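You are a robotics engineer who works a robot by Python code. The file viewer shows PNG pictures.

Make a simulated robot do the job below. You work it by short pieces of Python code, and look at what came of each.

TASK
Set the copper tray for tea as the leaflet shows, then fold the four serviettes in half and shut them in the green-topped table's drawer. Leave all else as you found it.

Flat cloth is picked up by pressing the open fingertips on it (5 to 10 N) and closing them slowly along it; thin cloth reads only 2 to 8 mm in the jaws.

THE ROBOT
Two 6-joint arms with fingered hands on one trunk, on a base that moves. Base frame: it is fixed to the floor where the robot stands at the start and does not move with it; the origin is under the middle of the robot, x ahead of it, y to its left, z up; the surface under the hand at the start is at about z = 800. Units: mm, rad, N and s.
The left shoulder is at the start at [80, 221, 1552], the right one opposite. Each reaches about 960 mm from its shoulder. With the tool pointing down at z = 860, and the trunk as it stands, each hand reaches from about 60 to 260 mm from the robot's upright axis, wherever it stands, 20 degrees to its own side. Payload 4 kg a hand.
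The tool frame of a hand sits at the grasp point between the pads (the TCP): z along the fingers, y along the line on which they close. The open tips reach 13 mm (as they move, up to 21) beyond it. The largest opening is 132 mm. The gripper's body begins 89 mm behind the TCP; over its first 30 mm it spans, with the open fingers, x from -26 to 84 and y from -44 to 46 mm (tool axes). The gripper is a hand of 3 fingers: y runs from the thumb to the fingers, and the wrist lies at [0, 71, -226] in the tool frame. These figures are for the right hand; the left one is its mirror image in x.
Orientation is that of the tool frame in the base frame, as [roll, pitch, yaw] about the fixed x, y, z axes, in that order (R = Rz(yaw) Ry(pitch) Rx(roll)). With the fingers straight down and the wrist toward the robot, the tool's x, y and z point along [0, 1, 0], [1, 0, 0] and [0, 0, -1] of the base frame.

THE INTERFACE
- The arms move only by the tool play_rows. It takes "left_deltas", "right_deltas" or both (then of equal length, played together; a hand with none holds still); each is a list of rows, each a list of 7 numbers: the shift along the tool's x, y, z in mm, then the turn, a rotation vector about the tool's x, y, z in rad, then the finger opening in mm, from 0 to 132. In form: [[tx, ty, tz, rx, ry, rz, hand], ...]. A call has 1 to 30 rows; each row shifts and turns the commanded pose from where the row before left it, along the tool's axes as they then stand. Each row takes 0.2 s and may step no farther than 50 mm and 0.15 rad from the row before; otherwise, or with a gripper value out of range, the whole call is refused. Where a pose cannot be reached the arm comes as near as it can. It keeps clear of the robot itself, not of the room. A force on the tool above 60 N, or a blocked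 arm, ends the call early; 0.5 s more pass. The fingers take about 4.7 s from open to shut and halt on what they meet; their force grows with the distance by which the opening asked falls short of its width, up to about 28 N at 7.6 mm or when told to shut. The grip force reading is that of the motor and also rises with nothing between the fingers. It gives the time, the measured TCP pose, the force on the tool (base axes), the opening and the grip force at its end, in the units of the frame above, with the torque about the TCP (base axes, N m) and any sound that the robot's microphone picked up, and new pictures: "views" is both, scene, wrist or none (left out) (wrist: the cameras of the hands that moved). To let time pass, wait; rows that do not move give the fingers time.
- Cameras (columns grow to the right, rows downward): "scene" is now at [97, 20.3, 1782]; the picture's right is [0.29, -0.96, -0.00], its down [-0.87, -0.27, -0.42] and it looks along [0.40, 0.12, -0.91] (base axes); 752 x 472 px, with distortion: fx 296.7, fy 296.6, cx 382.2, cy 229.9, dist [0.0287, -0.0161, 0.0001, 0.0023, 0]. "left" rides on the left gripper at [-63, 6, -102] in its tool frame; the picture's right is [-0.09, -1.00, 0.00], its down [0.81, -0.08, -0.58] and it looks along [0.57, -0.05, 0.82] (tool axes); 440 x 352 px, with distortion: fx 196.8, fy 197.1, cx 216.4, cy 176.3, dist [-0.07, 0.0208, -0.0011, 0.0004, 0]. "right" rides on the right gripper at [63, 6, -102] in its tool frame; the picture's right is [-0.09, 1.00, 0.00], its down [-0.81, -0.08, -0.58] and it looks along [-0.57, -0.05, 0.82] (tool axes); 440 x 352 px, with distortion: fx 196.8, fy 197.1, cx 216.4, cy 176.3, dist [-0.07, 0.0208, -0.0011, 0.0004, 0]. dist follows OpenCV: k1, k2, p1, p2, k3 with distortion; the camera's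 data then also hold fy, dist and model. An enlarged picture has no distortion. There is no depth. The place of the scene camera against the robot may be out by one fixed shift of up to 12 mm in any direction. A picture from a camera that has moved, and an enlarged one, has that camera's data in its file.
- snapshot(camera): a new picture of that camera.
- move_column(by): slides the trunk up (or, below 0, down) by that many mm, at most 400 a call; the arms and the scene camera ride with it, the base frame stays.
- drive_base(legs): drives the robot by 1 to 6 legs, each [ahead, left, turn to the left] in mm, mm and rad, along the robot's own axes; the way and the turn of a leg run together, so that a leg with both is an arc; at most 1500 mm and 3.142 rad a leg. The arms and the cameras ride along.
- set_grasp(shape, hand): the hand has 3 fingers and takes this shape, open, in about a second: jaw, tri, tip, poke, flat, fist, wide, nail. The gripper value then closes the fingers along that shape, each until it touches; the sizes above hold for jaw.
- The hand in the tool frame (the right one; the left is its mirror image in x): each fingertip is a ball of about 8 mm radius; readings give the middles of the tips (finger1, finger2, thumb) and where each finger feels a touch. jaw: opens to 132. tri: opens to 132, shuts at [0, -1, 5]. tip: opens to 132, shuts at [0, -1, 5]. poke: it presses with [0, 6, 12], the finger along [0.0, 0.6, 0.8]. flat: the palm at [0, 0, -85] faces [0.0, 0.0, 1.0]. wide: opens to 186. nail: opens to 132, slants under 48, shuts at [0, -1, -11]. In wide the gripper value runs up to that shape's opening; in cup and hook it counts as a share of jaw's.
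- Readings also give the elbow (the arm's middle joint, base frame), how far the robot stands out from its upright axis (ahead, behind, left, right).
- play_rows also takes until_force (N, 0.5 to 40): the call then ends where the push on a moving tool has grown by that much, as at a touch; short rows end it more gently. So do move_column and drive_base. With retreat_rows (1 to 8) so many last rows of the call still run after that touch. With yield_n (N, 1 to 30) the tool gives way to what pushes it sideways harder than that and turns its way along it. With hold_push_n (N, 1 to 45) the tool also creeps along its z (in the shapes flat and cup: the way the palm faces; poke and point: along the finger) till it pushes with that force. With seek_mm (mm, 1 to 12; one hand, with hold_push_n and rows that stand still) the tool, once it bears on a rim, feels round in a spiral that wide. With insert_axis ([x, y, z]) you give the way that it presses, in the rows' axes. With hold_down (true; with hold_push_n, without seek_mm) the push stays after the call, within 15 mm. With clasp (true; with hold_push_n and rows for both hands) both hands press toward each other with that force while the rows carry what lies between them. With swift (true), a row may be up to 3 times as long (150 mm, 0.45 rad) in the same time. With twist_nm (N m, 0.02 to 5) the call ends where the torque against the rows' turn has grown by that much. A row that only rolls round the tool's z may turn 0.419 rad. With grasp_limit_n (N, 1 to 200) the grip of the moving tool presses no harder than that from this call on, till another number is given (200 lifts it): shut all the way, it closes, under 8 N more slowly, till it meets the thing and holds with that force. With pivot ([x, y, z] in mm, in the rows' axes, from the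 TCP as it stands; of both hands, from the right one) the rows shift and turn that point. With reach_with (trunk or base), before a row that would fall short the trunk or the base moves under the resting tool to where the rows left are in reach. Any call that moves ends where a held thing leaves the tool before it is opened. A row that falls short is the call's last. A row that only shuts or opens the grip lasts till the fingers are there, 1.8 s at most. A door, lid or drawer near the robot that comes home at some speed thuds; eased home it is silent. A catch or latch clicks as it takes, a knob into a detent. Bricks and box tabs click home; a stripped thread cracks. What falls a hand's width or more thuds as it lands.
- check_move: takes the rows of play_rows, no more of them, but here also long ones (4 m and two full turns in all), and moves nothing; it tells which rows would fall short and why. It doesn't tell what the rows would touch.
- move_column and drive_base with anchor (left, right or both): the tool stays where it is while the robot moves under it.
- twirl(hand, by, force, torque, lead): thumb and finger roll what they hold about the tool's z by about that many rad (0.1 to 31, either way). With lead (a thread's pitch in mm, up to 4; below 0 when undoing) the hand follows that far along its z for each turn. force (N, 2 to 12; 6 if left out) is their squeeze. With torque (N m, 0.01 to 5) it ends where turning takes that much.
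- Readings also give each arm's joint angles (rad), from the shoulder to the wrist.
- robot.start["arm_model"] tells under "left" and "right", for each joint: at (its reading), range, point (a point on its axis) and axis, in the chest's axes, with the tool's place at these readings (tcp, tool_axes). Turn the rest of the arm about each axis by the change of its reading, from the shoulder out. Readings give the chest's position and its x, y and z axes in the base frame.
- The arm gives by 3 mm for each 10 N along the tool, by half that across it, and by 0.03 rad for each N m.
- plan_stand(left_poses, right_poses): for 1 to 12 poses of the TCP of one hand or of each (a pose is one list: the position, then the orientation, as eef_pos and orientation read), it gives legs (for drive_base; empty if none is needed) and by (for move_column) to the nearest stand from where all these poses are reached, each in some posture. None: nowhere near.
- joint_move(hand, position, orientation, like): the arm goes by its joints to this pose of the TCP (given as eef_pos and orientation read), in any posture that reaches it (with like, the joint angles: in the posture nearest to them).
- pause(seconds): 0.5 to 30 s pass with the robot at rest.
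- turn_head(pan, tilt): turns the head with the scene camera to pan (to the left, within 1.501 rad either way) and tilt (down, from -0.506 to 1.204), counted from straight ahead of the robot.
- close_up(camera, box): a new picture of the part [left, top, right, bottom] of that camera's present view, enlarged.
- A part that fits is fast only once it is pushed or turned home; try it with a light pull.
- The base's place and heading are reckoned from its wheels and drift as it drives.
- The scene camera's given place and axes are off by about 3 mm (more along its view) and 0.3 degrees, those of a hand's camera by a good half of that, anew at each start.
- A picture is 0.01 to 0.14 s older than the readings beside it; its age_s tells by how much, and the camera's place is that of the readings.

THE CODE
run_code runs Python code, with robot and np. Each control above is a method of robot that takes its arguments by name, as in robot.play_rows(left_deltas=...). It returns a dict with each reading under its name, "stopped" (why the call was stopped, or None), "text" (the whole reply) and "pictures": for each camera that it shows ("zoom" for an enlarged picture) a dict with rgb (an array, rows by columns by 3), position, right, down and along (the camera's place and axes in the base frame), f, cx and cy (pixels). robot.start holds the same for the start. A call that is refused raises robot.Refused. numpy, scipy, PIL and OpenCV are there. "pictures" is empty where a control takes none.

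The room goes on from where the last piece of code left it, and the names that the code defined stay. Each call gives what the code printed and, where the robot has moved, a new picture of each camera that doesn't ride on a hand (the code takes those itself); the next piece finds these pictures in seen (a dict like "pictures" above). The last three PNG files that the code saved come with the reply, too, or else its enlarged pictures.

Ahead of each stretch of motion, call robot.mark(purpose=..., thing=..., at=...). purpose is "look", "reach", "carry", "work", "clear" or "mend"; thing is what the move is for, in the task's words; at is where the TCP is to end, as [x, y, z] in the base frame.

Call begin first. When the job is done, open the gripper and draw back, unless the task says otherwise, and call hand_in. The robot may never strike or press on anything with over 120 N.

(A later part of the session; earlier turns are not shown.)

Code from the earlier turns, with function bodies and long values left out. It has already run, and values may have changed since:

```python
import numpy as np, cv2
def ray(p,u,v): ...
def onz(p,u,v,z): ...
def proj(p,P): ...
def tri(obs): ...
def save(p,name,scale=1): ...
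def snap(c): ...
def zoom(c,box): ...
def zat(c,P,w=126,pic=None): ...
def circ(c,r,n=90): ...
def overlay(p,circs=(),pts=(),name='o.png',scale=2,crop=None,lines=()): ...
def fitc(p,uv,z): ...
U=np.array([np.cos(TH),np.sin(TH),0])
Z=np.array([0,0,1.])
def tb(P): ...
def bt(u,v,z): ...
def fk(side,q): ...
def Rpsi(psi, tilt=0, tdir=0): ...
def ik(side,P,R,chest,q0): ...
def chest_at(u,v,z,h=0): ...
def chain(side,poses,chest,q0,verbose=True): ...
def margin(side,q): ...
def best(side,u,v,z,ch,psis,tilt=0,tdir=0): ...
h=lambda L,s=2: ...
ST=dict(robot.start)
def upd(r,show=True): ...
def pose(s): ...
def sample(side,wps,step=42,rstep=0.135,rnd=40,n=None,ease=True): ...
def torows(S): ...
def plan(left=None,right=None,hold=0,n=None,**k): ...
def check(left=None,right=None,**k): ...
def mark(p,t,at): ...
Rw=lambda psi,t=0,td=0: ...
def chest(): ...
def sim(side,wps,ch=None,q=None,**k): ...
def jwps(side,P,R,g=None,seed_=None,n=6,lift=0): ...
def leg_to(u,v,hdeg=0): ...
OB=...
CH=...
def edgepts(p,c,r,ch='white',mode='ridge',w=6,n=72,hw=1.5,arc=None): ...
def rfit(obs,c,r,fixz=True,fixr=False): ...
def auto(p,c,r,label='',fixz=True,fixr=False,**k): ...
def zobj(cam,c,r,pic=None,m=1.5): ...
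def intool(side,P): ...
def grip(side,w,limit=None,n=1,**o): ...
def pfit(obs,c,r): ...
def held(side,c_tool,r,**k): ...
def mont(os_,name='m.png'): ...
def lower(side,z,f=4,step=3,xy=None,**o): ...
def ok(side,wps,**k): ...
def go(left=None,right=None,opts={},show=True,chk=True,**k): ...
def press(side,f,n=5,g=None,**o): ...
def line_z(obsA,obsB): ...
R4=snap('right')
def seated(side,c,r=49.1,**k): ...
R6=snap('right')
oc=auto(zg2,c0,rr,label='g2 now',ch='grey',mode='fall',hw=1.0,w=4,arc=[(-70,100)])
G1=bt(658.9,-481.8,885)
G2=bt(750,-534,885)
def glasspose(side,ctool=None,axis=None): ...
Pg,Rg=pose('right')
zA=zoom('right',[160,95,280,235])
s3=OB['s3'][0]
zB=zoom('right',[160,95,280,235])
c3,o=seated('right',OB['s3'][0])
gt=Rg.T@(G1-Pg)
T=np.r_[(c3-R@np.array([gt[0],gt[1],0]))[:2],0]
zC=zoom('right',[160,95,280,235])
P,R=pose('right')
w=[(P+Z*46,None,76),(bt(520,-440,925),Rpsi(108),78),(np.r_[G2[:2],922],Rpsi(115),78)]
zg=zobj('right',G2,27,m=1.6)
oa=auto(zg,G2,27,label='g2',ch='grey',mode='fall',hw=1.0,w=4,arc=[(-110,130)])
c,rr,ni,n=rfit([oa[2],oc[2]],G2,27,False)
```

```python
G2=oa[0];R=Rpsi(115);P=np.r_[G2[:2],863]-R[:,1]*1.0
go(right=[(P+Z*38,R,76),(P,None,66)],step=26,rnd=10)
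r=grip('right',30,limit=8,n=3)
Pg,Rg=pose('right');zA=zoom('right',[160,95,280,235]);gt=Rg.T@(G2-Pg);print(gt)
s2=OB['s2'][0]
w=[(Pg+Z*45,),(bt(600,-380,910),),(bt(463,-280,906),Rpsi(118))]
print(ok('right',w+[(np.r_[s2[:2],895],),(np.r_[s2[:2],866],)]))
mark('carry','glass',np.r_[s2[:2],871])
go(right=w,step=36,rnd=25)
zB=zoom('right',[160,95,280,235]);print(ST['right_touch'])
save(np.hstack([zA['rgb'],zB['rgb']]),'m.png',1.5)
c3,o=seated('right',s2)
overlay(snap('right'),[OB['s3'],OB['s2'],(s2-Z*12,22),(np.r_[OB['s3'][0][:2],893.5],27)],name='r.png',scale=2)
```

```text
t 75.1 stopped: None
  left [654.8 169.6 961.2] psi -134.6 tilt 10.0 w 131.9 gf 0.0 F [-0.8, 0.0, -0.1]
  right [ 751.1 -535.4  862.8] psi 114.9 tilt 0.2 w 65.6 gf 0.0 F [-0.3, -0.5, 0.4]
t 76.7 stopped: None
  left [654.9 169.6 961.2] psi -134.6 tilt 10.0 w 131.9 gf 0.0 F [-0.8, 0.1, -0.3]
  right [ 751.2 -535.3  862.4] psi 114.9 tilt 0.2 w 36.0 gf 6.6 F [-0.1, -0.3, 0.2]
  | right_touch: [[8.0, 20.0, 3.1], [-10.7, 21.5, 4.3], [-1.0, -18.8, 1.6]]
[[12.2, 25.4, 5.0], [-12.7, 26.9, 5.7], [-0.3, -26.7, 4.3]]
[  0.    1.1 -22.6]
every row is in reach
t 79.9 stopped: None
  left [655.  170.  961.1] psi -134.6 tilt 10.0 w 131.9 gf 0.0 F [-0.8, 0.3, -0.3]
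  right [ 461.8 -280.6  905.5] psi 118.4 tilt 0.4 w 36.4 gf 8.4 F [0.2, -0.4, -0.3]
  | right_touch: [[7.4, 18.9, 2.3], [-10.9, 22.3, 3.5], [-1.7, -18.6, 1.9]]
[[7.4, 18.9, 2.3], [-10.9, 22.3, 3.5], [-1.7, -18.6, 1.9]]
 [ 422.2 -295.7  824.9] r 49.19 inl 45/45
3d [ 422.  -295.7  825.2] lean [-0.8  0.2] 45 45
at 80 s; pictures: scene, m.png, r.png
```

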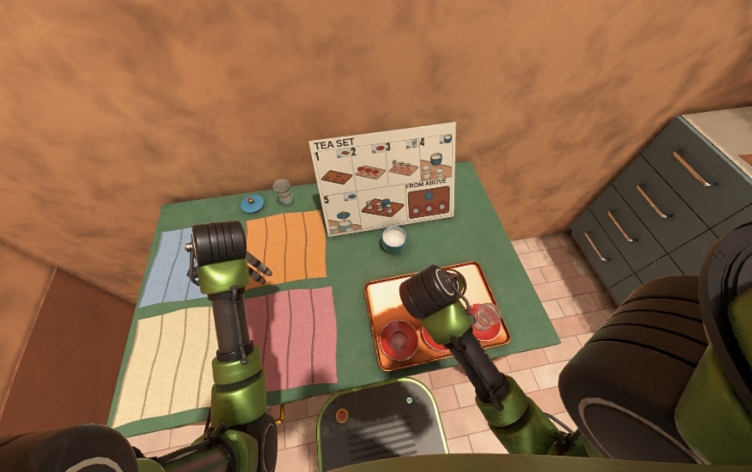

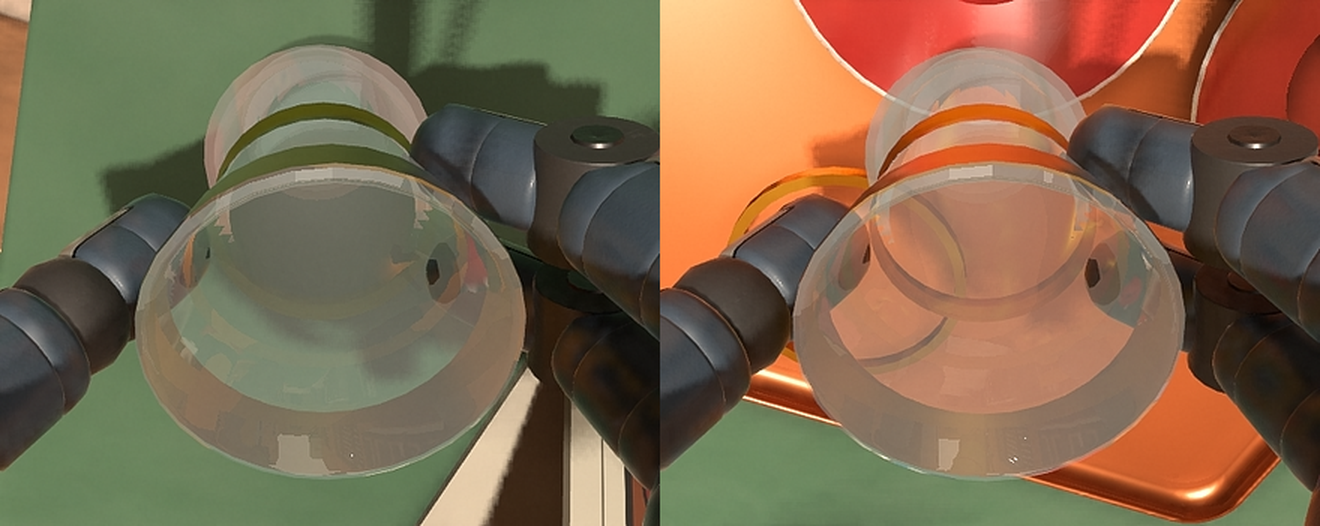

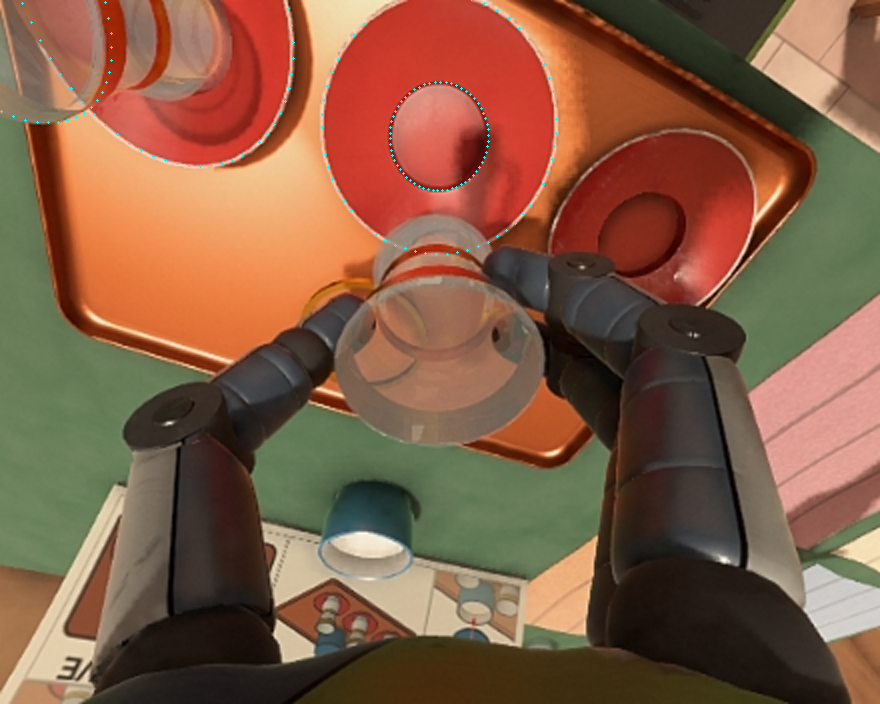

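```python
R=Rpsi(118);T=np.r_[(c3-R@np.array([gt[0]-0.3,gt[1],0]))[:2],0]
go(right=[(T+Z*897,R),(T+Z*880,)],step=28,rnd=12)
r=lower('right',868.5,xy=T,f=3,step=2)
P,R=pose('right');assert abs(P[2]-871)<1.5
mark('clear','glass',P+Z*48)
r=grip('right',72,n=1)
zC=zoom('right',[160,95,280,235]);save(np.hstack([zB['rgb'],zC['rgb']]),'m.png',1.5)
# plan the rest at a lower trunk
cp,cR=chest()
for zt in (1390,1350,1335):
    ch=(np.r_[cp[:2],zt],cR);print(zt)
    for n,u,v,z in [('g3',955,92,863),('lid',962,212,828),('r1',422,-184,871),('r1up',422,-184,918),('rb',542,-293,885),('rbup',542,-293,925)]:
        print('  L',n,best('left',u,v,z,ch,[-135,-150,-165,-180,-195]))
    for n,u,v,z in [('bowl',712,-233,840),('bowlup',712,-233,910),('rb',542,-293,845),('rbup',542,-293,885)]:
        print('  R',n,best('right',u,v,z,ch,[90,105,120,135]))
```

```text
t 81.2 stopped: None
  left [654.9 170.  961.1] psi -134.6 tilt 10.0 w 131.9 gf 0.0 F [-1.0, 0.3, -0.2]
  right [ 422.6 -296.9  880.1] psi 117.9 tilt 0.1 w 36.4 gf 8.1 F [0.1, -0.7, -0.6]
  | right_touch: [[8.3, 18.4, 2.6], [-10.5, 21.7, 4.1], [-0.6, -18.4, 2.3]]
t 83.2 stopped: stopped in row 6 (right hand): the force on the tool changed by as much as was asked; the commanded pose now lies on the row's line, as far along as the tool got
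  left [654.7 169.9 961.1] psi -134.6 tilt 10.0 w 131.9 gf 0.0 F [-0.8, 0.2, -0.4]
  right [ 421.8 -296.6  870.9] psi 117.9 tilt 0.1 w 36.0 gf 8.5 F [0.1, -0.5, -0.2]
  | right_touch: [[8.1, 19.8, 4.4], [-11.2, 20.3, 4.3], [-0.9, -18.6, 2.5]]
t 84.5 stopped: None
  left [654.7 170.  961.2] psi -134.6 tilt 10.0 w 131.9 gf 0.1 F [-0.6, 0.2, -0.3]
  right [ 421.9 -296.6  871.1] psi 117.9 tilt 0.1 w 70.4 gf 0.0 F [0.2, -0.5, 0.0]
[[12.3, 43.4, 4.8], [-12.4, 43.6, 4.4], [0.0, -43.9, 4.2]]
1390
  L g3 -135:x14 -150:x5 -165:-0.02 -180:x1 -195:x42
  L lid -135:x27 -150:x20 -165:x17 -180:x30 -195:x66
  L r1 -135:x18 -150:0.06 -165:0.22 -180:0.38 -195:0.50
  L r1up -135:x37 -150:x7 -165:0.11 -180:0.27 -195:0.40
  L rb -135:0.08 -150:0.22 -165:0.36 -180:0.50 -195:0.60
  L rbup -135:0.00 -150:0.14 -165:0.28 -180:0.41 -195:0.53
  R bowl 90:0.12 105:0.26 120:0.42 135:0.57
  R bowlup 90:x5 105:0.12 120:0.27 135:0.41
  R rb 90:0.04 105:0.21 120:0.38 135:0.44
  R rbup 90:x7 105:0.12 120:0.29 135:0.34
1350
  L g3 -135:x3 -150:0.13 -165:0.19 -180:x7 -195:x47
  L lid -135:x14 -150:x7 -165:x3 -180:x27 -195:x68
  L r1 -135:x35 -150:x5 -165:0.13 -180:0.28 -195:0.41
  L r1up -135:x53 -150:x24 -165:0.03 -180:0.17 -195:0.30
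  L rb -135:0.00 -150:0.14 -165:0.28 -180:0.41 -195:0.53
  L rbup -135:x17 -150:0.06 -165:0.20 -180:0.33 -195:0.44
  R bowl 90:0.03 105:0.18 120:0.33 135:0.47
  R bowlup 90:x22 105:0.04 120:0.18 135:0.32
  R rb 90:x7 105:0.12 120:0.29 135:0.34
  R rbup 90:x23 105:0.03 120:0.19 135:0.25
1335
  L g3 -135:0.03 -150:0.17 -165:0.22 -180:x8 -195:x49
  L lid -135:x9 -150:x3 -165:0.03 -180:x28 -195:x69
  L r1 -135:x41 -150:x11 -165:0.10 -180:0.25 -195:0.38
  L r1up -135:x59 -150:x30 -165:x1 -180:0.13 -195:0.26
  L rb -135:x7 -150:0.11 -165:0.25 -180:0.38 -195:0.50
  L rbup -135:x24 -150:0.04 -165:0.17 -180:0.30 -195:0.40
  R bowl 90:0.00 105:0.15 120:0.30 135:0.44
  R bowlup 90:x28 105:0.01 120:0.15 135:0.28
  R rb 90:x13 105:0.08 120:0.25 135:0.31
  R rbup 90:x29 105:x1 120:0.15 135:0.22
at 85 s; pictures: scene, m.png
```

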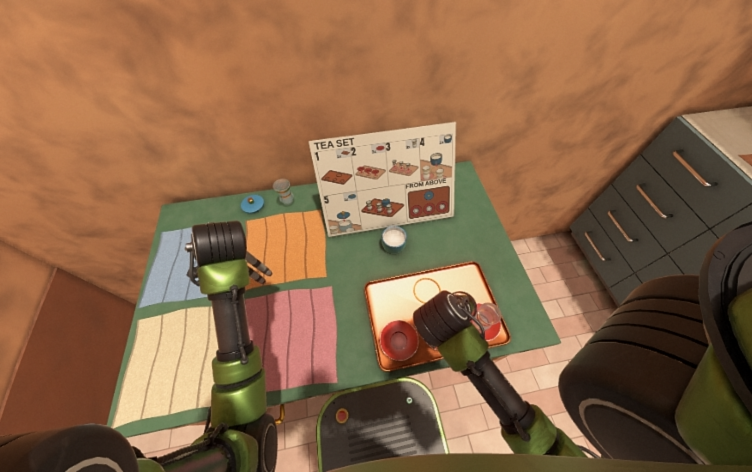

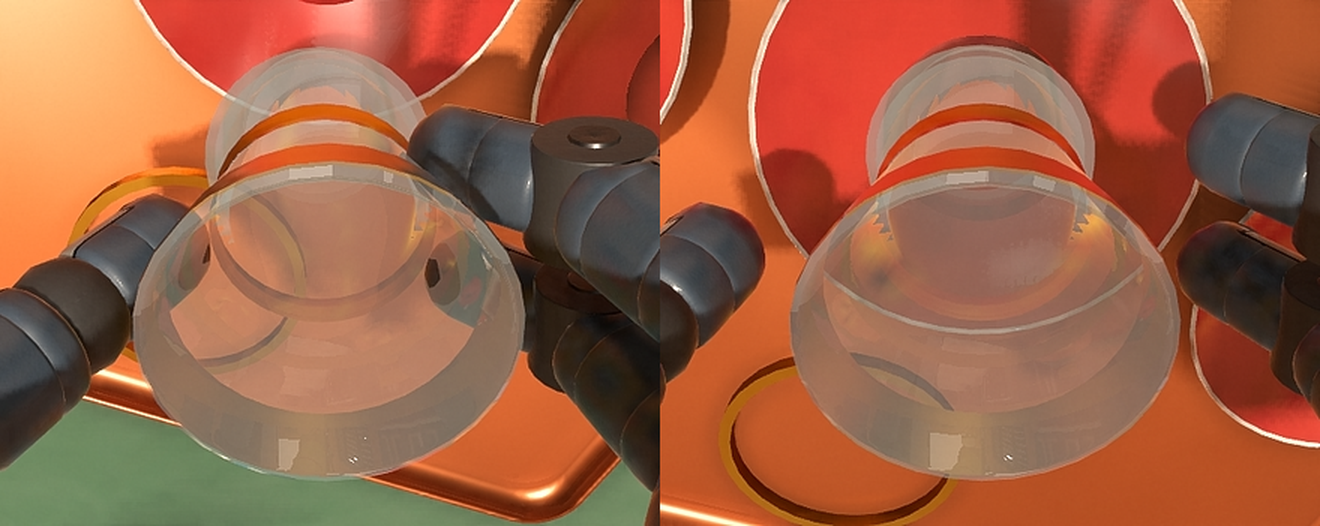

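```python
P,R=pose('right')
w=[(P+Z*47,None,76),(bt(520,-330,925),Rpsi(116),85),(bt(640,-400,920),Rpsi(115),100)]
go(right=w,rnd=14)
for du in (0,35,50):
    sh=-U*du
    print('du',du)
    print(' g3',ok('left',[(bt(955,92,925)+sh,Rpsi(-155)),(bt(955,92,863)+sh,)]))
    print(' lid',ok('left',[(bt(962,212,900)+sh,Rpsi(-150)),(bt(962,212,826)+sh,)]))
    for ps in (-165,-180,-195):
        print(' r1',ps,ok('left',[(bt(560,-60,920)+sh,Rpsi(ps+10)),(bt(422,-184,918)+sh,Rpsi(ps)),(bt(422,-184,870)+sh,)])[:150])
save(zoom('scene',[340,215,530,385]),'z.png',1.5)
```

```text
t 86.7 stopped: None
  left [654.3 169.9 961.3] psi -134.6 tilt 10.0 w 131.9 gf 0.0 F [-1.1, 0.6, -0.2]
  right [ 639.4 -401.2  919.3] psi 114.8 tilt 0.1 w 100.0 gf 0.0 F [-0.2, -0.6, -0.1]
du 0
 g3 every row is in reach
 lid left hand would fall short: row 9, 10 (row 9: the arm is stretched; short by 13.0 mm and 0.0 rad; the last pose is in reach with the trunk moved by -100.0 mm; with reach_with the robot looks for a place from which the rows are in reach)
 r1 -165 every row is in reach
 r1 -180 every row is in reach
 r1 -195 every row is in reach
du 35
 g3 every row is in reach
 lid every row is in reach
 r1 -165 every row is in reach
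 r1 -180 every row is in reach
 r1 -195 every row is in reach
du 50
 g3 every row is in reach
 lid every row is in reach
 r1 -165 every row is in reach
 r1 -180 every row is in reach
 r1 -195 every row is in reach
at 87 s; pictures: scene, z.png
```

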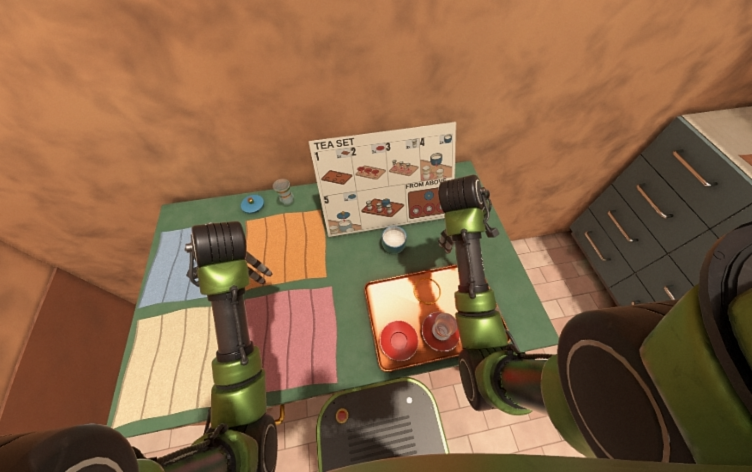

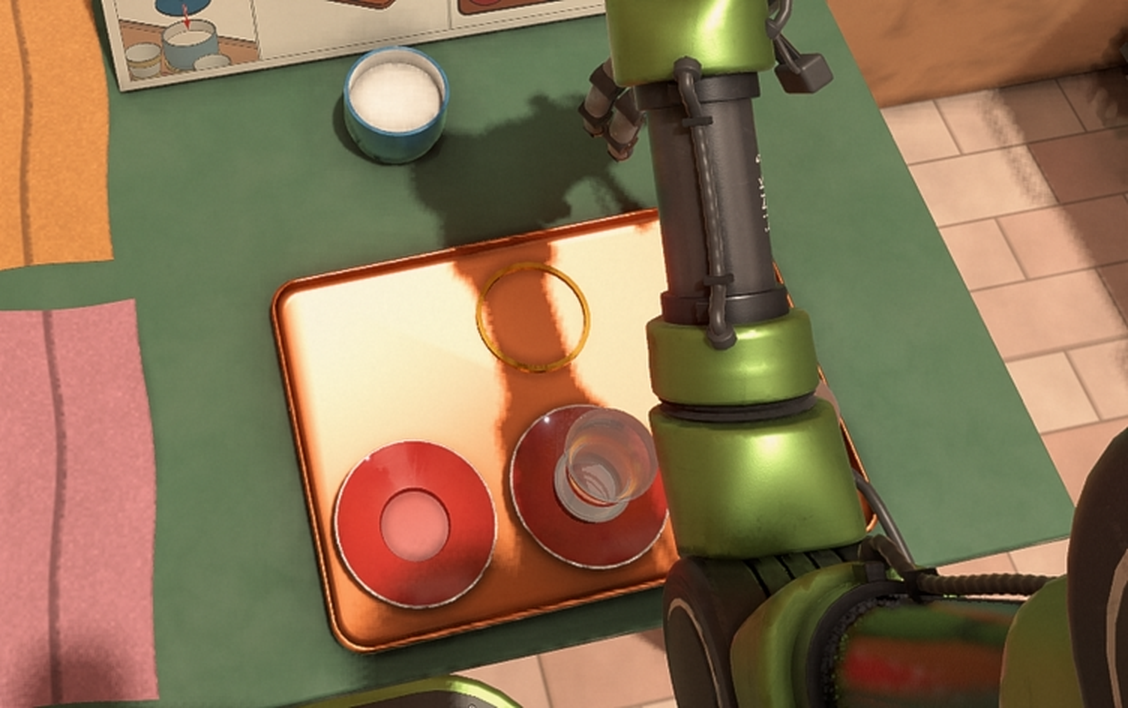

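```python
print('wall R6',[tb(onz(R6,*h([x],3)[0],0)) for x in [(60,270),(340,337)]],'R4',[tb(onz(R4,*h([x],3)[0],0)) for x in [(378,0),(480,152)]],'table back',tb(onz(R4,*h([(247,385)],3)[0],800)))
Sx=snap('scene');zw=zoom('scene',[480,200,600,290]);
print('wall scene',[tb(onz(Sx,*x,0)) for x in [(510,238),(568,231),(55,266)]])
c0=bt(953,93,885)
o_s=auto(zobj('scene',c0,27,m=2),c0+bt(8,-2,0),27,label='g3 S',ch='grey',mode='edge',hw=1.5,w=6,arc=[(-100,100)])
zl=zobj('left',bt(953,93,850),40,m=1.6)
overlay(zl,[(c0,27),(bt(953,93,801),19)],name='l.png')
mont([o_s])
for ps in (-135,-140,-145,-150):
    print(ps,ok('left',[(bt(953,93,925),Rpsi(ps)),(bt(953,93,863),)])[:140])
```

```text
wall R6 [array([ 1034.1, -1434.1,     0. ]), array([1038.2, -959.4,    0. ])] R4 [array([1038.2, -904.5,    0. ]), array([1050.5, -694.2,    0. ])] table back [1016.7 -602.4  800. ]
wall scene [array([ 1061.9, -1093.8,     0. ]), array([ 1038.9, -1477. ,     0. ]), array([1416.7, 1675.3,    0. ])]
g3 S [967.4  92.8 885. ] r 25.60 inl 28/37
-135 left hand would fall short: row 9 (row 9: the arm is stretched; short by 38.0 mm and 0.0 rad; the last pose is in reach with the trunk moved
-140 left hand would fall short: row 9 (row 9: the arm is stretched; short by 26.0 mm and 0.0 rad; the last pose is in reach with the trunk moved
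-145 left hand would fall short: row 9 (row 9: the arm is stretched; short by 16.0 mm and 0.0 rad; the last pose is in reach with the trunk moved
-150 left hand would fall short: row 9 (row 9: the arm is stretched; short by 7.0 mm and 0.0 rad; the last pose is in reach with the trunk moved
at 87 s; pictures: scene, l.png, m.png
```

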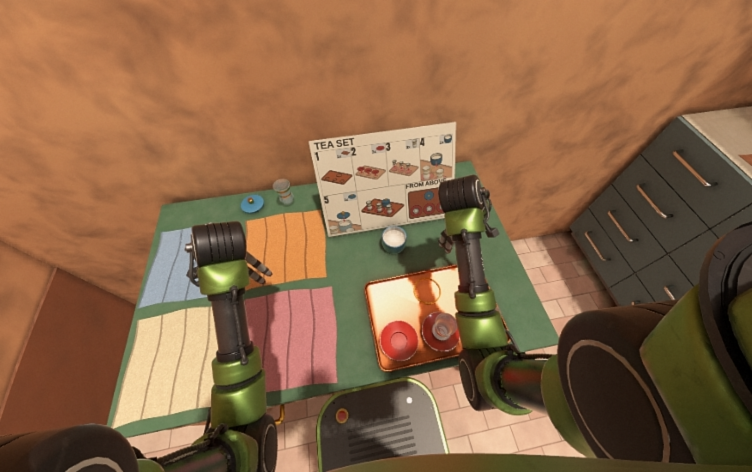

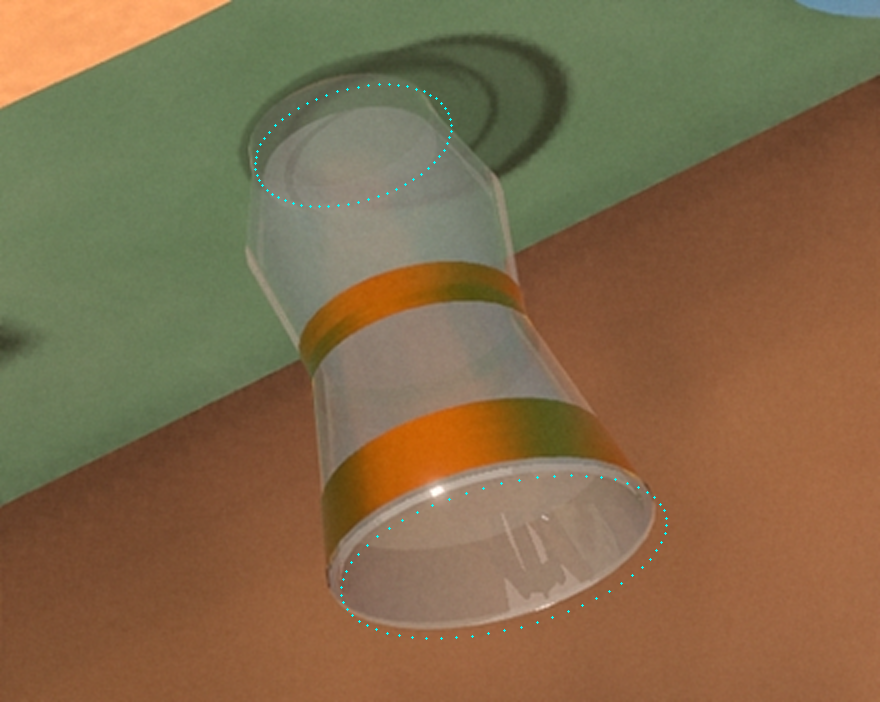

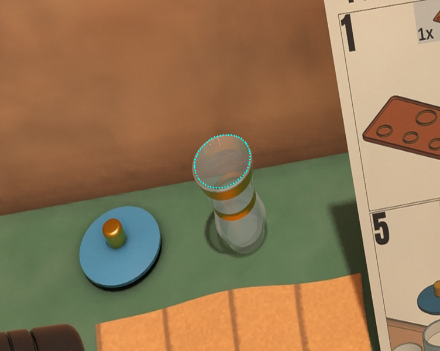

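```python
sh=-U*65
print(' g3',ok('left',[(bt(953,93,925)+sh,Rpsi(-125)),(bt(953,93,863)+sh,)]))
print(' lid',ok('left',[(bt(960,212,900)+sh,Rpsi(-125)),(bt(960,212,826)+sh,)]))
for ps in (-170,-185,-200):
    print(' r1',ps,ok('left',[(bt(560,-60,920)+sh,Rpsi(ps+20)),(bt(422,-184,918)+sh,Rpsi(ps)),(bt(422,-184,870)+sh,)])[:150])
print(' bowl',ok('right',[(bt(712,-233,900)+sh,Rpsi(115)),(bt(712,-233,840)+sh,),(bt(712,-233,880)+sh,),(bt(542,-293,880)+sh,),(bt(542,-293,842)+sh,),(bt(542,-293,900)+sh,)])[:200])
cp,cR=chest();ch=(cp+U*65,cR)
for n,u,v,z in [('r1',422,-184,871),('r1up',422,-184,918),('rb',542,-293,885),('rbup',542,-293,925)]:
    print('  L',n,best('left',u,v,z,ch,[-150,-165,-180,-195,-210]))
```

```text
g3 every row is in reach
 lid every row is in reach
 r1 -170 every row is in reach
 r1 -185 every row is in reach
 r1 -200 every row is in reach
 bowl every row is in reach
  L r1 -150:x10 -165:0.11 -180:0.27 -195:0.43 -210:0.42
  L r1up -150:x28 -165:0.00 -180:0.16 -195:0.31 -210:0.31
  L rb -150:0.12 -165:0.27 -180:0.41 -195:0.55 -210:0.45
  L rbup -150:0.04 -165:0.18 -180:0.33 -195:0.45 -210:0.40
at 87 s; pictures: scene
```

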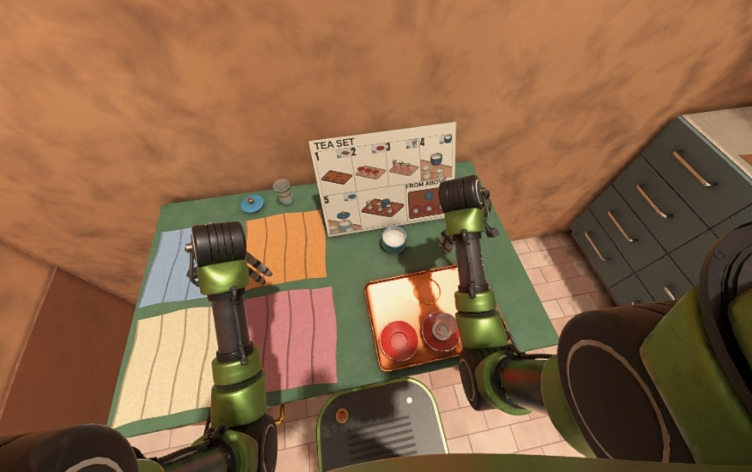

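```python
mark('reach','glass',bt(951,93,863))
r=upd(robot.drive_base(legs=[[65,0,0]]));print(r['robot x, y, heading'],tb(r['chest position']))
go(left=[(bt(880,110,940),Rpsi(-126),90),(bt(950,93,922),Rpsi(-125),78)],rnd=30)
c0=bt(951,93,885)
zg=zobj('left',c0,27,m=1.6)
oa=auto(zg,c0,27,label='g3',ch='grey',mode='fall',hw=1.0,w=6,arc=[(-130,110)])
mont([oa]);save(snap('left'),'l.png',2)
```

```text
t 88.7 stopped: None
  left [719.6 170.  961.5] psi -134.6 tilt 10.0 w 131.9 gf 0.0 F [-0.6, 0.2, -0.5]
  right [ 704.5 -400.8  919.5] psi 114.8 tilt 0.1 w 100.0 gf 0.1 F [0.5, -0.5, 0.0]
[203.3, -125.1, -0.174] [ 223.6  -90.  1391.3]
t 90.8 stopped: None
  left [950.4  92.8 921.5] psi -125.0 tilt 0.3 w 76.8 gf 0.0 F [-0.8, 1.0, -0.7]
  right [ 705.3 -401.1  919.1] psi 114.8 tilt 0.1 w 100.0 gf 0.0 F [0.3, -0.6, 0.3]
g3 [949.3  93.7 885. ] r 26.91 inl 41/41
at 91 s; pictures: scene, m.png, l.png
```

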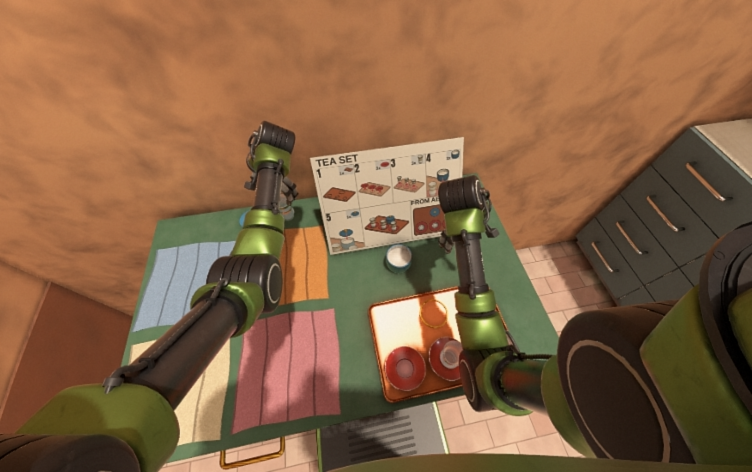

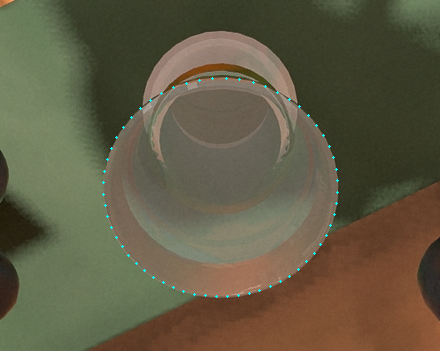

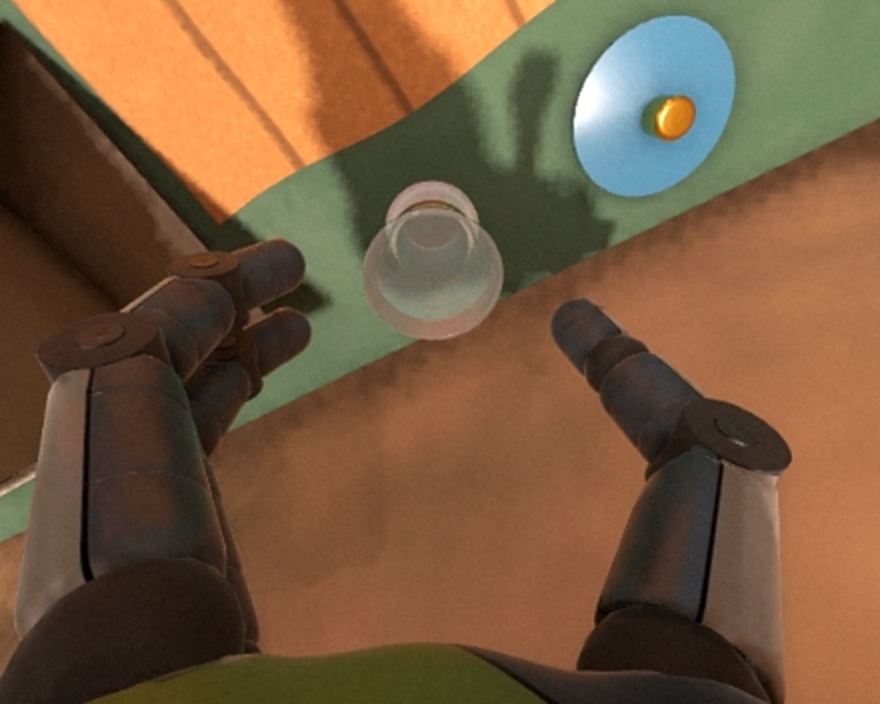

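```python
Llid=snap('left');ZLid=zobj('left',bt(958,212,812),39)
G3=oa[0];R=Rpsi(-125);P=np.r_[G3[:2],863]-R[:,1]*1.0
go(left=[(P+Z*38,R,76),(P,None,66)],step=26,rnd=10)
r=grip('left',30,limit=8,n=3)
Pg,Rg=pose('left');zA=zoom('left',[160,95,280,235]);gt=Rg.T@(G3-Pg);print(gt)
s1=OB['s1'][0]
w=[(Pg+Z*45,),(bt(720,70,912),Rpsi(-140)),(bt(560,-70,910),Rpsi(-165)),(bt(455,-168,905),Rpsi(-182))]
print(ok('left',w+[(np.r_[s1[:2],895],),(np.r_[s1[:2],866],)]))
mark('carry','glass',np.r_[s1[:2],871])
go(left=w,step=38,rnd=25)
zB=zoom('left',[160,95,280,235]);print(ST['left_touch'])
save(np.hstack([zA['rgb'],zB['rgb']]),'m.png',1.5)
c3,o=seated('left',s1)
overlay(snap('left'),[(c3,49.1),(c3-Z*12,22)],name='l.png',scale=2)
```

```text
t 92.1 stopped: None
  left [950.9  94.6 863.3] psi -125.0 tilt 0.4 w 65.6 gf 0.0 F [-0.8, 1.0, 0.0]
  right [ 705.5 -401.1  919.1] psi 114.8 tilt 0.1 w 100.0 gf 0.0 F [0.4, -0.4, 0.1]
t 93.8 stopped: None
  left [950.4  94.7 862.5] psi -124.9 tilt 0.3 w 35.4 gf 6.2 F [-0.5, 0.9, 0.2]
  right [ 705.6 -401.1  919.1] psi 114.8 tilt 0.1 w 100.0 gf 0.0 F [0.2, -0.6, 0.0]
  | left_touch: [[-9.0, 18.9, 3.8], [9.1, 20.7, 3.9], [-0.1, -18.9, 1.9]]
[[-11.4, 24.9, 4.6], [12.6, 27.8, 5.2], [-0.5, -25.0, 3.4]]
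[ -0.2   1.3 -22.5]
every row is in reach
t 98.0 stopped: None
  left [ 454.5 -166.6  906.5] psi 178.1 tilt 0.1 w 35.4 gf 8.0 F [-0.7, 0.9, -0.9]
  right [ 705.5 -401.3  919. ] psi 114.8 tilt 0.1 w 100.0 gf 0.1 F [0.0, -0.6, 0.3]
  | left_touch: [[-8.7, 18.9, 2.4], [8.9, 20.6, 4.2], [0.5, -19.1, 2.6]]
[[-8.7, 18.9, 2.4], [8.9, 20.6, 4.2], [0.5, -19.1, 2.6]]
 [ 420.9 -176.3  825.1] r 48.99 inl 42/42
3d [ 420.9 -176.5  824.6] lean [0.6 0.3] 42 42
at 98 s; pictures: scene, m.png, l.png
```

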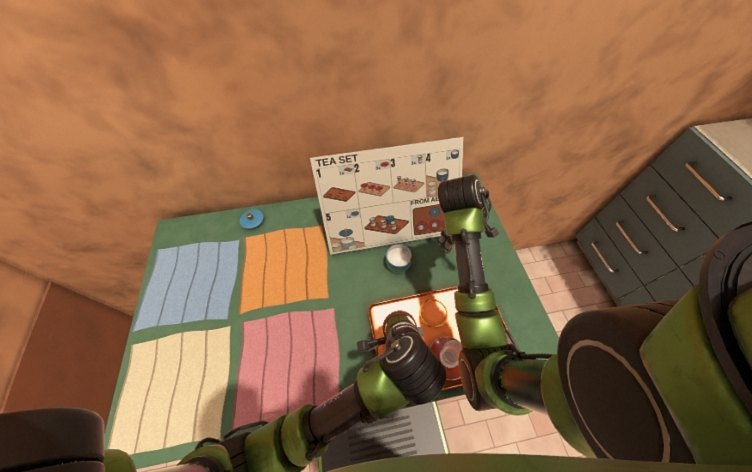

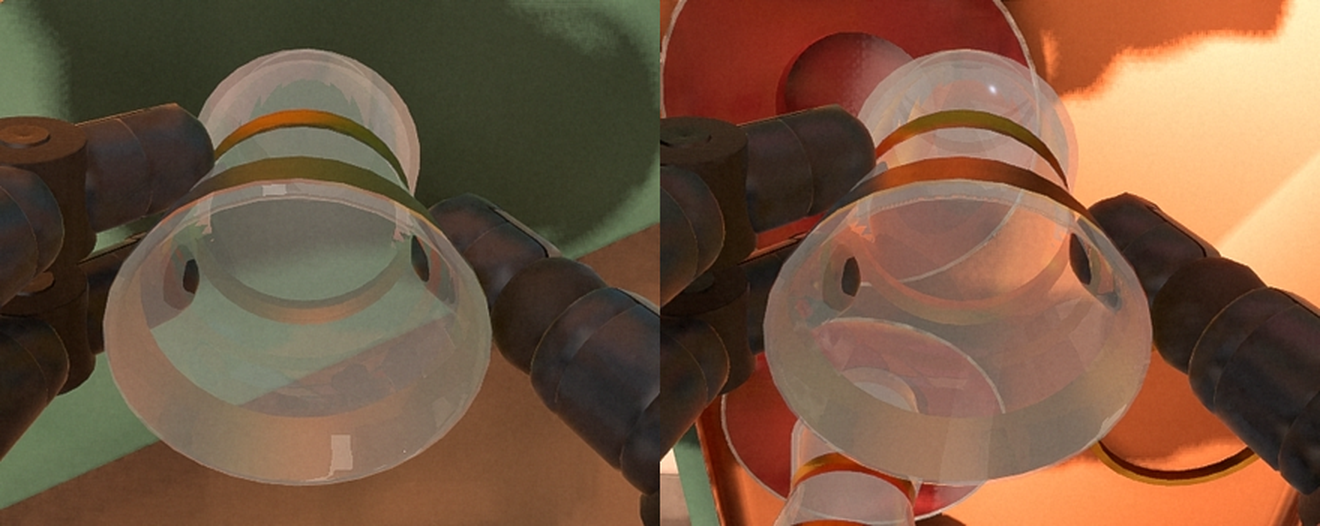

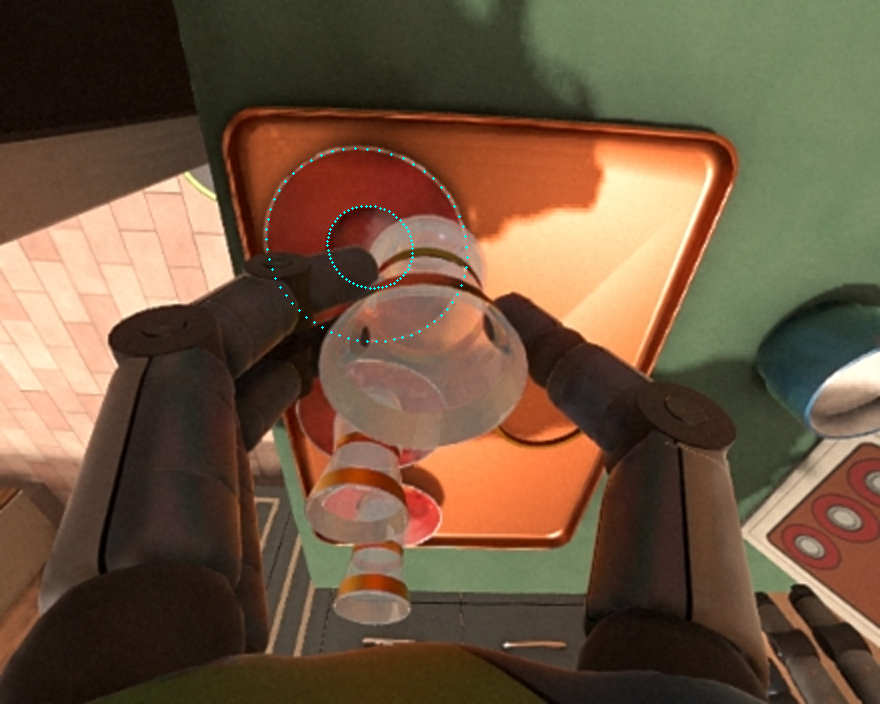

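```python
p,R=pose('left');c0=p+R@gt
oa=auto(zA,Pg+Rg@gt,27,label='rim at grasp',ch='grey',mode='edge',hw=0.7,w=2.5,arc=[(-120,60)])
print('in tool',Rg.T@(oa[0]-Pg));g2t=Rg.T@(oa[0]-Pg)
mont([oa])
R=Rpsi(-182);gm=(gt+g2t)/2 if np.linalg.norm(gt-g2t)<2.5 else gt
T=np.r_[(c3-R@np.array([gm[0],gm[1],0]))[:2],0]
go(left=[(T+Z*896,R),(T+Z*880,)],step=26,rnd=12)
r=lower('left',868,xy=T,f=3,step=2)
zC=zoom('left',[160,95,280,235]);save(np.hstack([zB['rgb'],zC['rgb']]),'z.png',1.5)
```

```text
rim at grasp [948.1  93.2 885. ] r 26.98 inl 27/36
in tool [ -0.9   2.4 -22.5]
t 98.8 stopped: None
  left [ 423.2 -177.8  880.2] psi 178.1 tilt 0.1 w 35.4 gf 7.8 F [-0.3, 1.1, -0.5]
  right [ 705.5 -401.3  919. ] psi 114.8 tilt 0.1 w 100.0 gf 0.0 F [0.2, -0.4, 0.4]
  | left_touch: [[-9.5, 19.1, 2.9], [8.8, 20.8, 4.2], [-0.2, -19.3, 2.1]]
t 101.0 stopped: stopped in row 7 (left hand): the force on the tool changed by as much as was asked; the commanded pose now lies on the row's line, as far along as the tool got
  left [ 422.8 -177.2  871.1] psi 178.1 tilt 0.2 w 35.4 gf 7.8 F [-0.4, 0.6, -0.5]
  right [ 705.5 -401.4  918.9] psi 114.8 tilt 0.1 w 100.0 gf 0.1 F [0.3, -0.1, 0.1]
  | left_touch: [[-9.0, 19.3, 3.5], [8.7, 20.5, 3.9], [0.8, -18.3, 1.4]]
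at 101 s; pictures: scene, m.png, z.png
```

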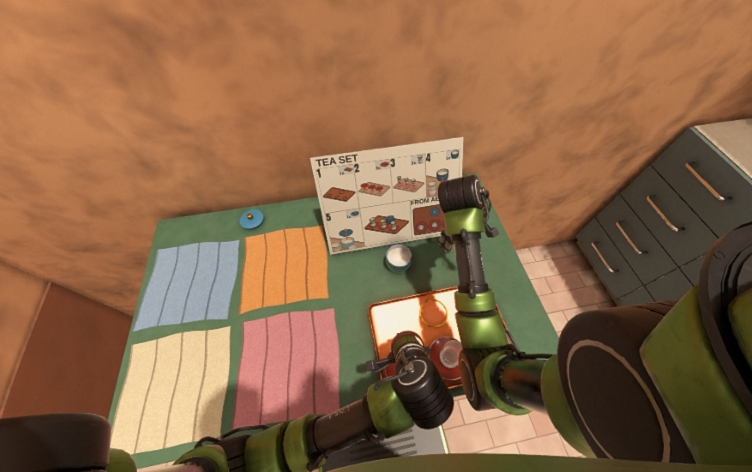

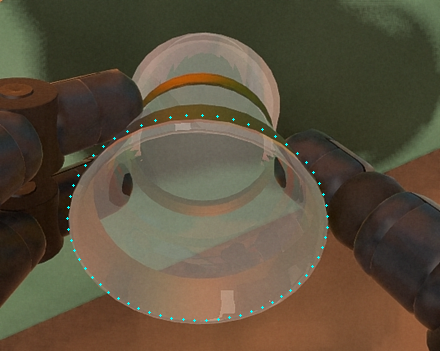

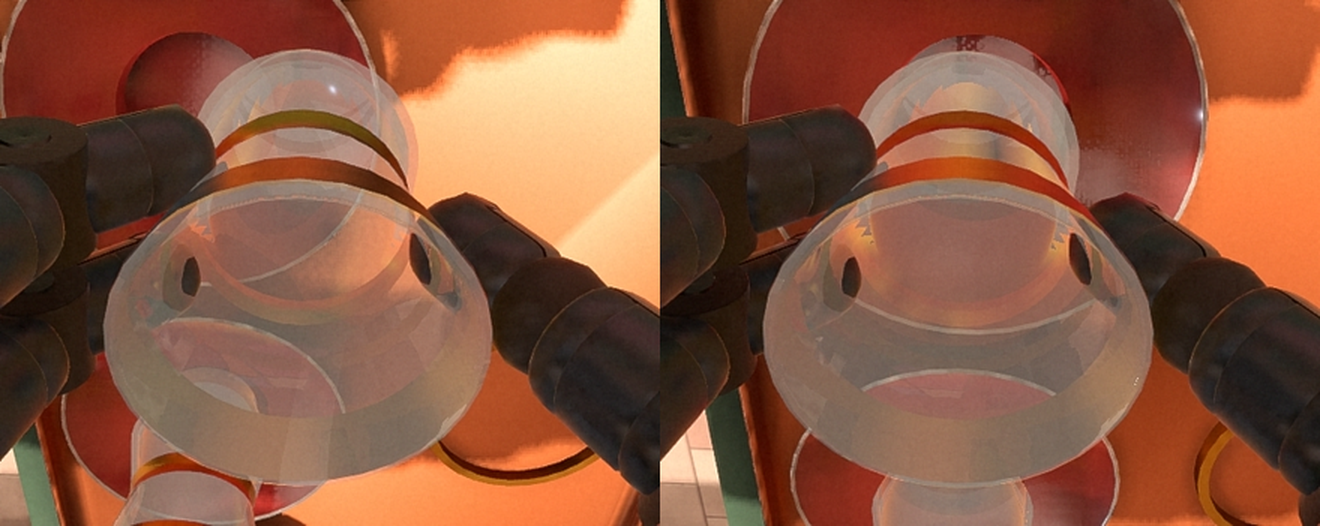

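```python
P,R=pose('left');mark('clear','glass',P+Z*48)
r=grip('left',72,n=1)
go(left=[(P+Z*46,None,74)],step=26)
wl=[(bt(560,-60,925),Rpsi(-165),70),(bt(780,150,915),Rpsi(-135),58),(bt(957,212,885),Rpsi(-125),50)]
wr=[(bt(705,-330,915),Rpsi(112),104),(bt(709,-231,900),Rpsi(112),104)]
mark('reach','sugar bowl',bt(709,-231,842))
go(left=wl,right=wr,rnd=30)
CH['blue']=lambda im:im[...,2]-im[...,0]
cb=bt(709,-230,852)
zb=zobj('right',cb-Z*15,38,m=1.5)
ob1=auto(zb,cb,36.3,label='bowl',ch='blue',hw=2.2,w=7)
cl=bt(957,212,810);zl2=zobj('left',cl,39,m=1.3)
ol1=auto(zl2,cl,38.5,label='lid',ch='blue',mode='fall',hw=1,w=7)
ol0=auto(ZLid,ol1[0],ol1[1],label='lid before',ch='blue',mode='fall',hw=1,w=7)
c,rr,ni,n=rfit([ol0[2],ol1[2]],cl,38.5,False);print('lid 2 views',tb(c),rr,ni,n)
save(np.hstack([overlay(o[2][0],[o[:2]],name=None,scale=2) for o in (ob1,ol1)]),'m.png');save(ZLid,'z.png',2)
```

```text
t 102.3 stopped: None
  left [ 422.7 -177.4  870.7] psi 178.1 tilt 0.2 w 70.4 gf 0.0 F [-0.5, 0.6, -0.1]
  right [ 705.5 -401.3  919. ] psi 114.8 tilt 0.1 w 100.0 gf 0.0 F [0.1, -0.4, 0.4]
[[-11.5, 42.4, 4.9], [11.6, 43.3, 4.7], [0.0, -44.1, 3.2]]
t 103.3 stopped: None
  left [ 421.6 -177.1  917.2] psi 178.1 tilt 0.2 w 73.1 gf 0.0 F [-0.1, 0.2, -0.4]
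  right [ 705.4 -401.4  919. ] psi 114.8 tilt 0.1 w 100.0 gf 0.1 F [0.2, -0.6, 0.0]
t 107.8 stopped: None
  left [959.5 210.2 885.7] psi -125.2 tilt 0.1 w 50.3 gf 0.1 F [-0.8, 1.1, -0.4]
  right [ 709.  -230.3  900. ] psi 112.1 tilt 0.2 w 103.7 gf 0.1 F [0.0, -0.4, -0.2]
bowl [ 710.8 -234.3  852. ] r 36.17 inl 63/69
lid [956.1 212.3 810. ] r 37.87 inl 70/72
lid before [955.8 211.5 810. ] r 37.78 inl 64/67
lid 2 views [956.3 212.1 808.7] 38.08466702508056 134 139
at 108 s; pictures: scene, m.png, z.png
```

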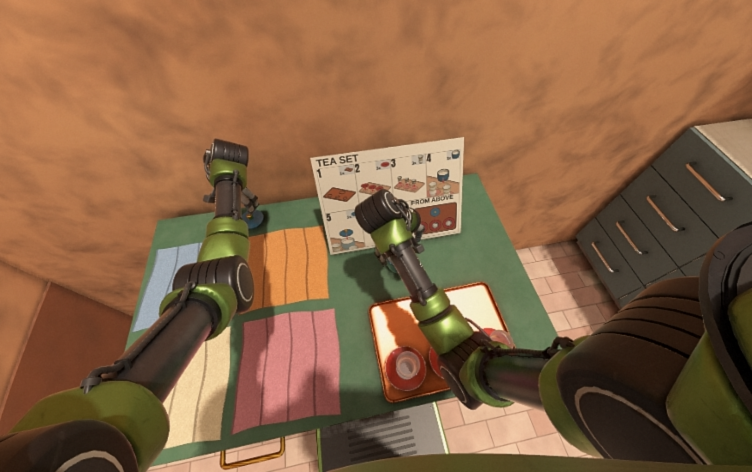

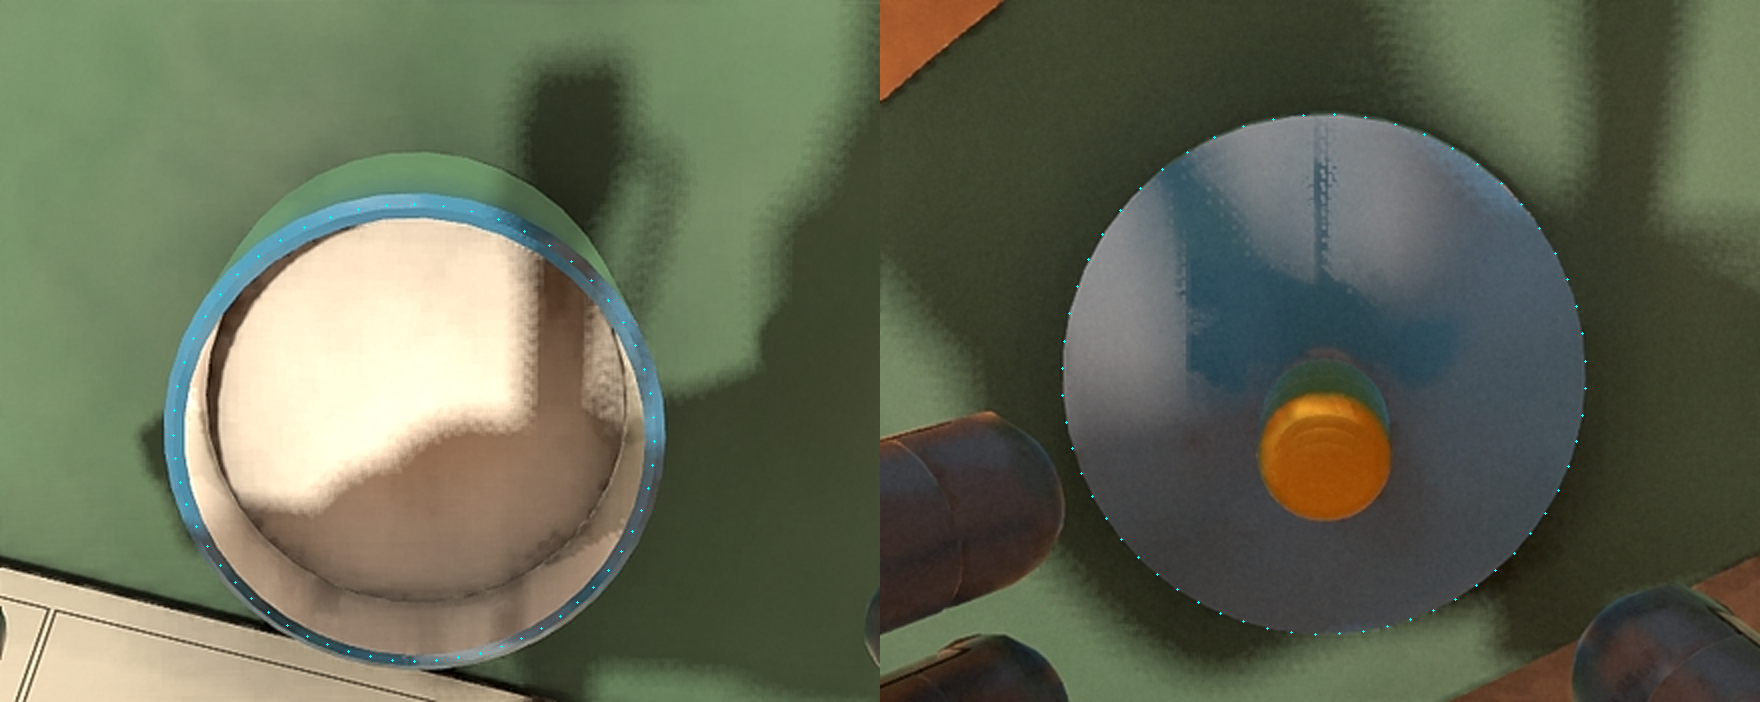

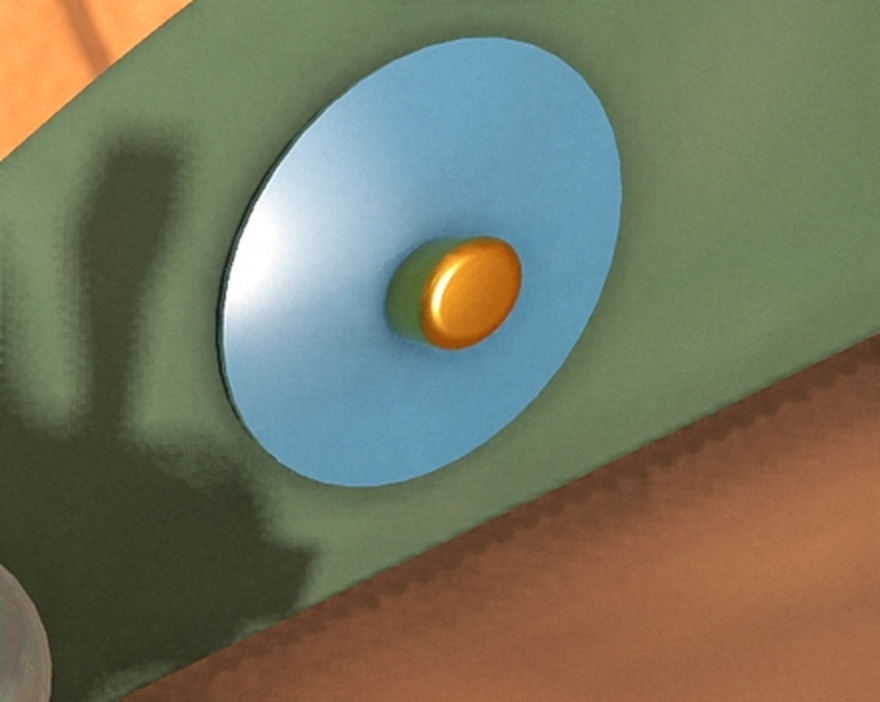

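```python
kt,e=tri([(zl2,*h([(444,463)])[0]),(ZLid,*h([(475,293)])[0])]);print('knob top',tb(kt),e)
LID=c
for z in (812,815,818): print(z,tb(onz(zl2,*h([(444,360)])[0],z))-tb(c),tb(onz(ZLid,*h([(387,305)])[0],z))-tb(c))
B=ob1[0];R=Rpsi(112);P=np.r_[B[:2],838]-R[:,1]*0.6
go(right=[(P+Z*40,R,102),(P,None,94)],step=26,rnd=10)
ob2=auto(zobj('right',B,38,m=1.2),B,36.2,label='bowl',ch='blue',hw=2.0,w=4)
cB,rB,ni,n=rfit([ob1[2],ob2[2]],B,36.2,False);print('bowl 2 views',tb(cB),rB,ni,n,intool('right',cB))
save(snap('right'),'r.png',2)
```

```text
knob top [956.1 212.2 831.7] [0.3, 0.3]
812 [-6.4  3.9  3.3] [-0.8 -6.6  3.3]
815 [-7.2  4.3  6.3] [-1.6 -7.8  6.3]
818 [-8.   4.8  9.3] [-2.5 -8.9  9.3]
t 109.2 stopped: None
  left [959.4 210.3 885.8] psi -125.2 tilt 0.1 w 50.3 gf 0.1 F [-0.6, 1.2, -0.8]
  right [ 711.  -235.5  838. ] psi 112.1 tilt 0.5 w 94.2 gf 0.1 F [0.2, -0.4, 0.3]
bowl [ 710.3 -234.3  852. ] r 35.92 inl 60/67
bowl 2 views [ 711.4 -234.1  850.4] 36.533470803069996 122 136 [ -1.    1.  -12.4]
at 109 s; pictures: scene, r.png
```

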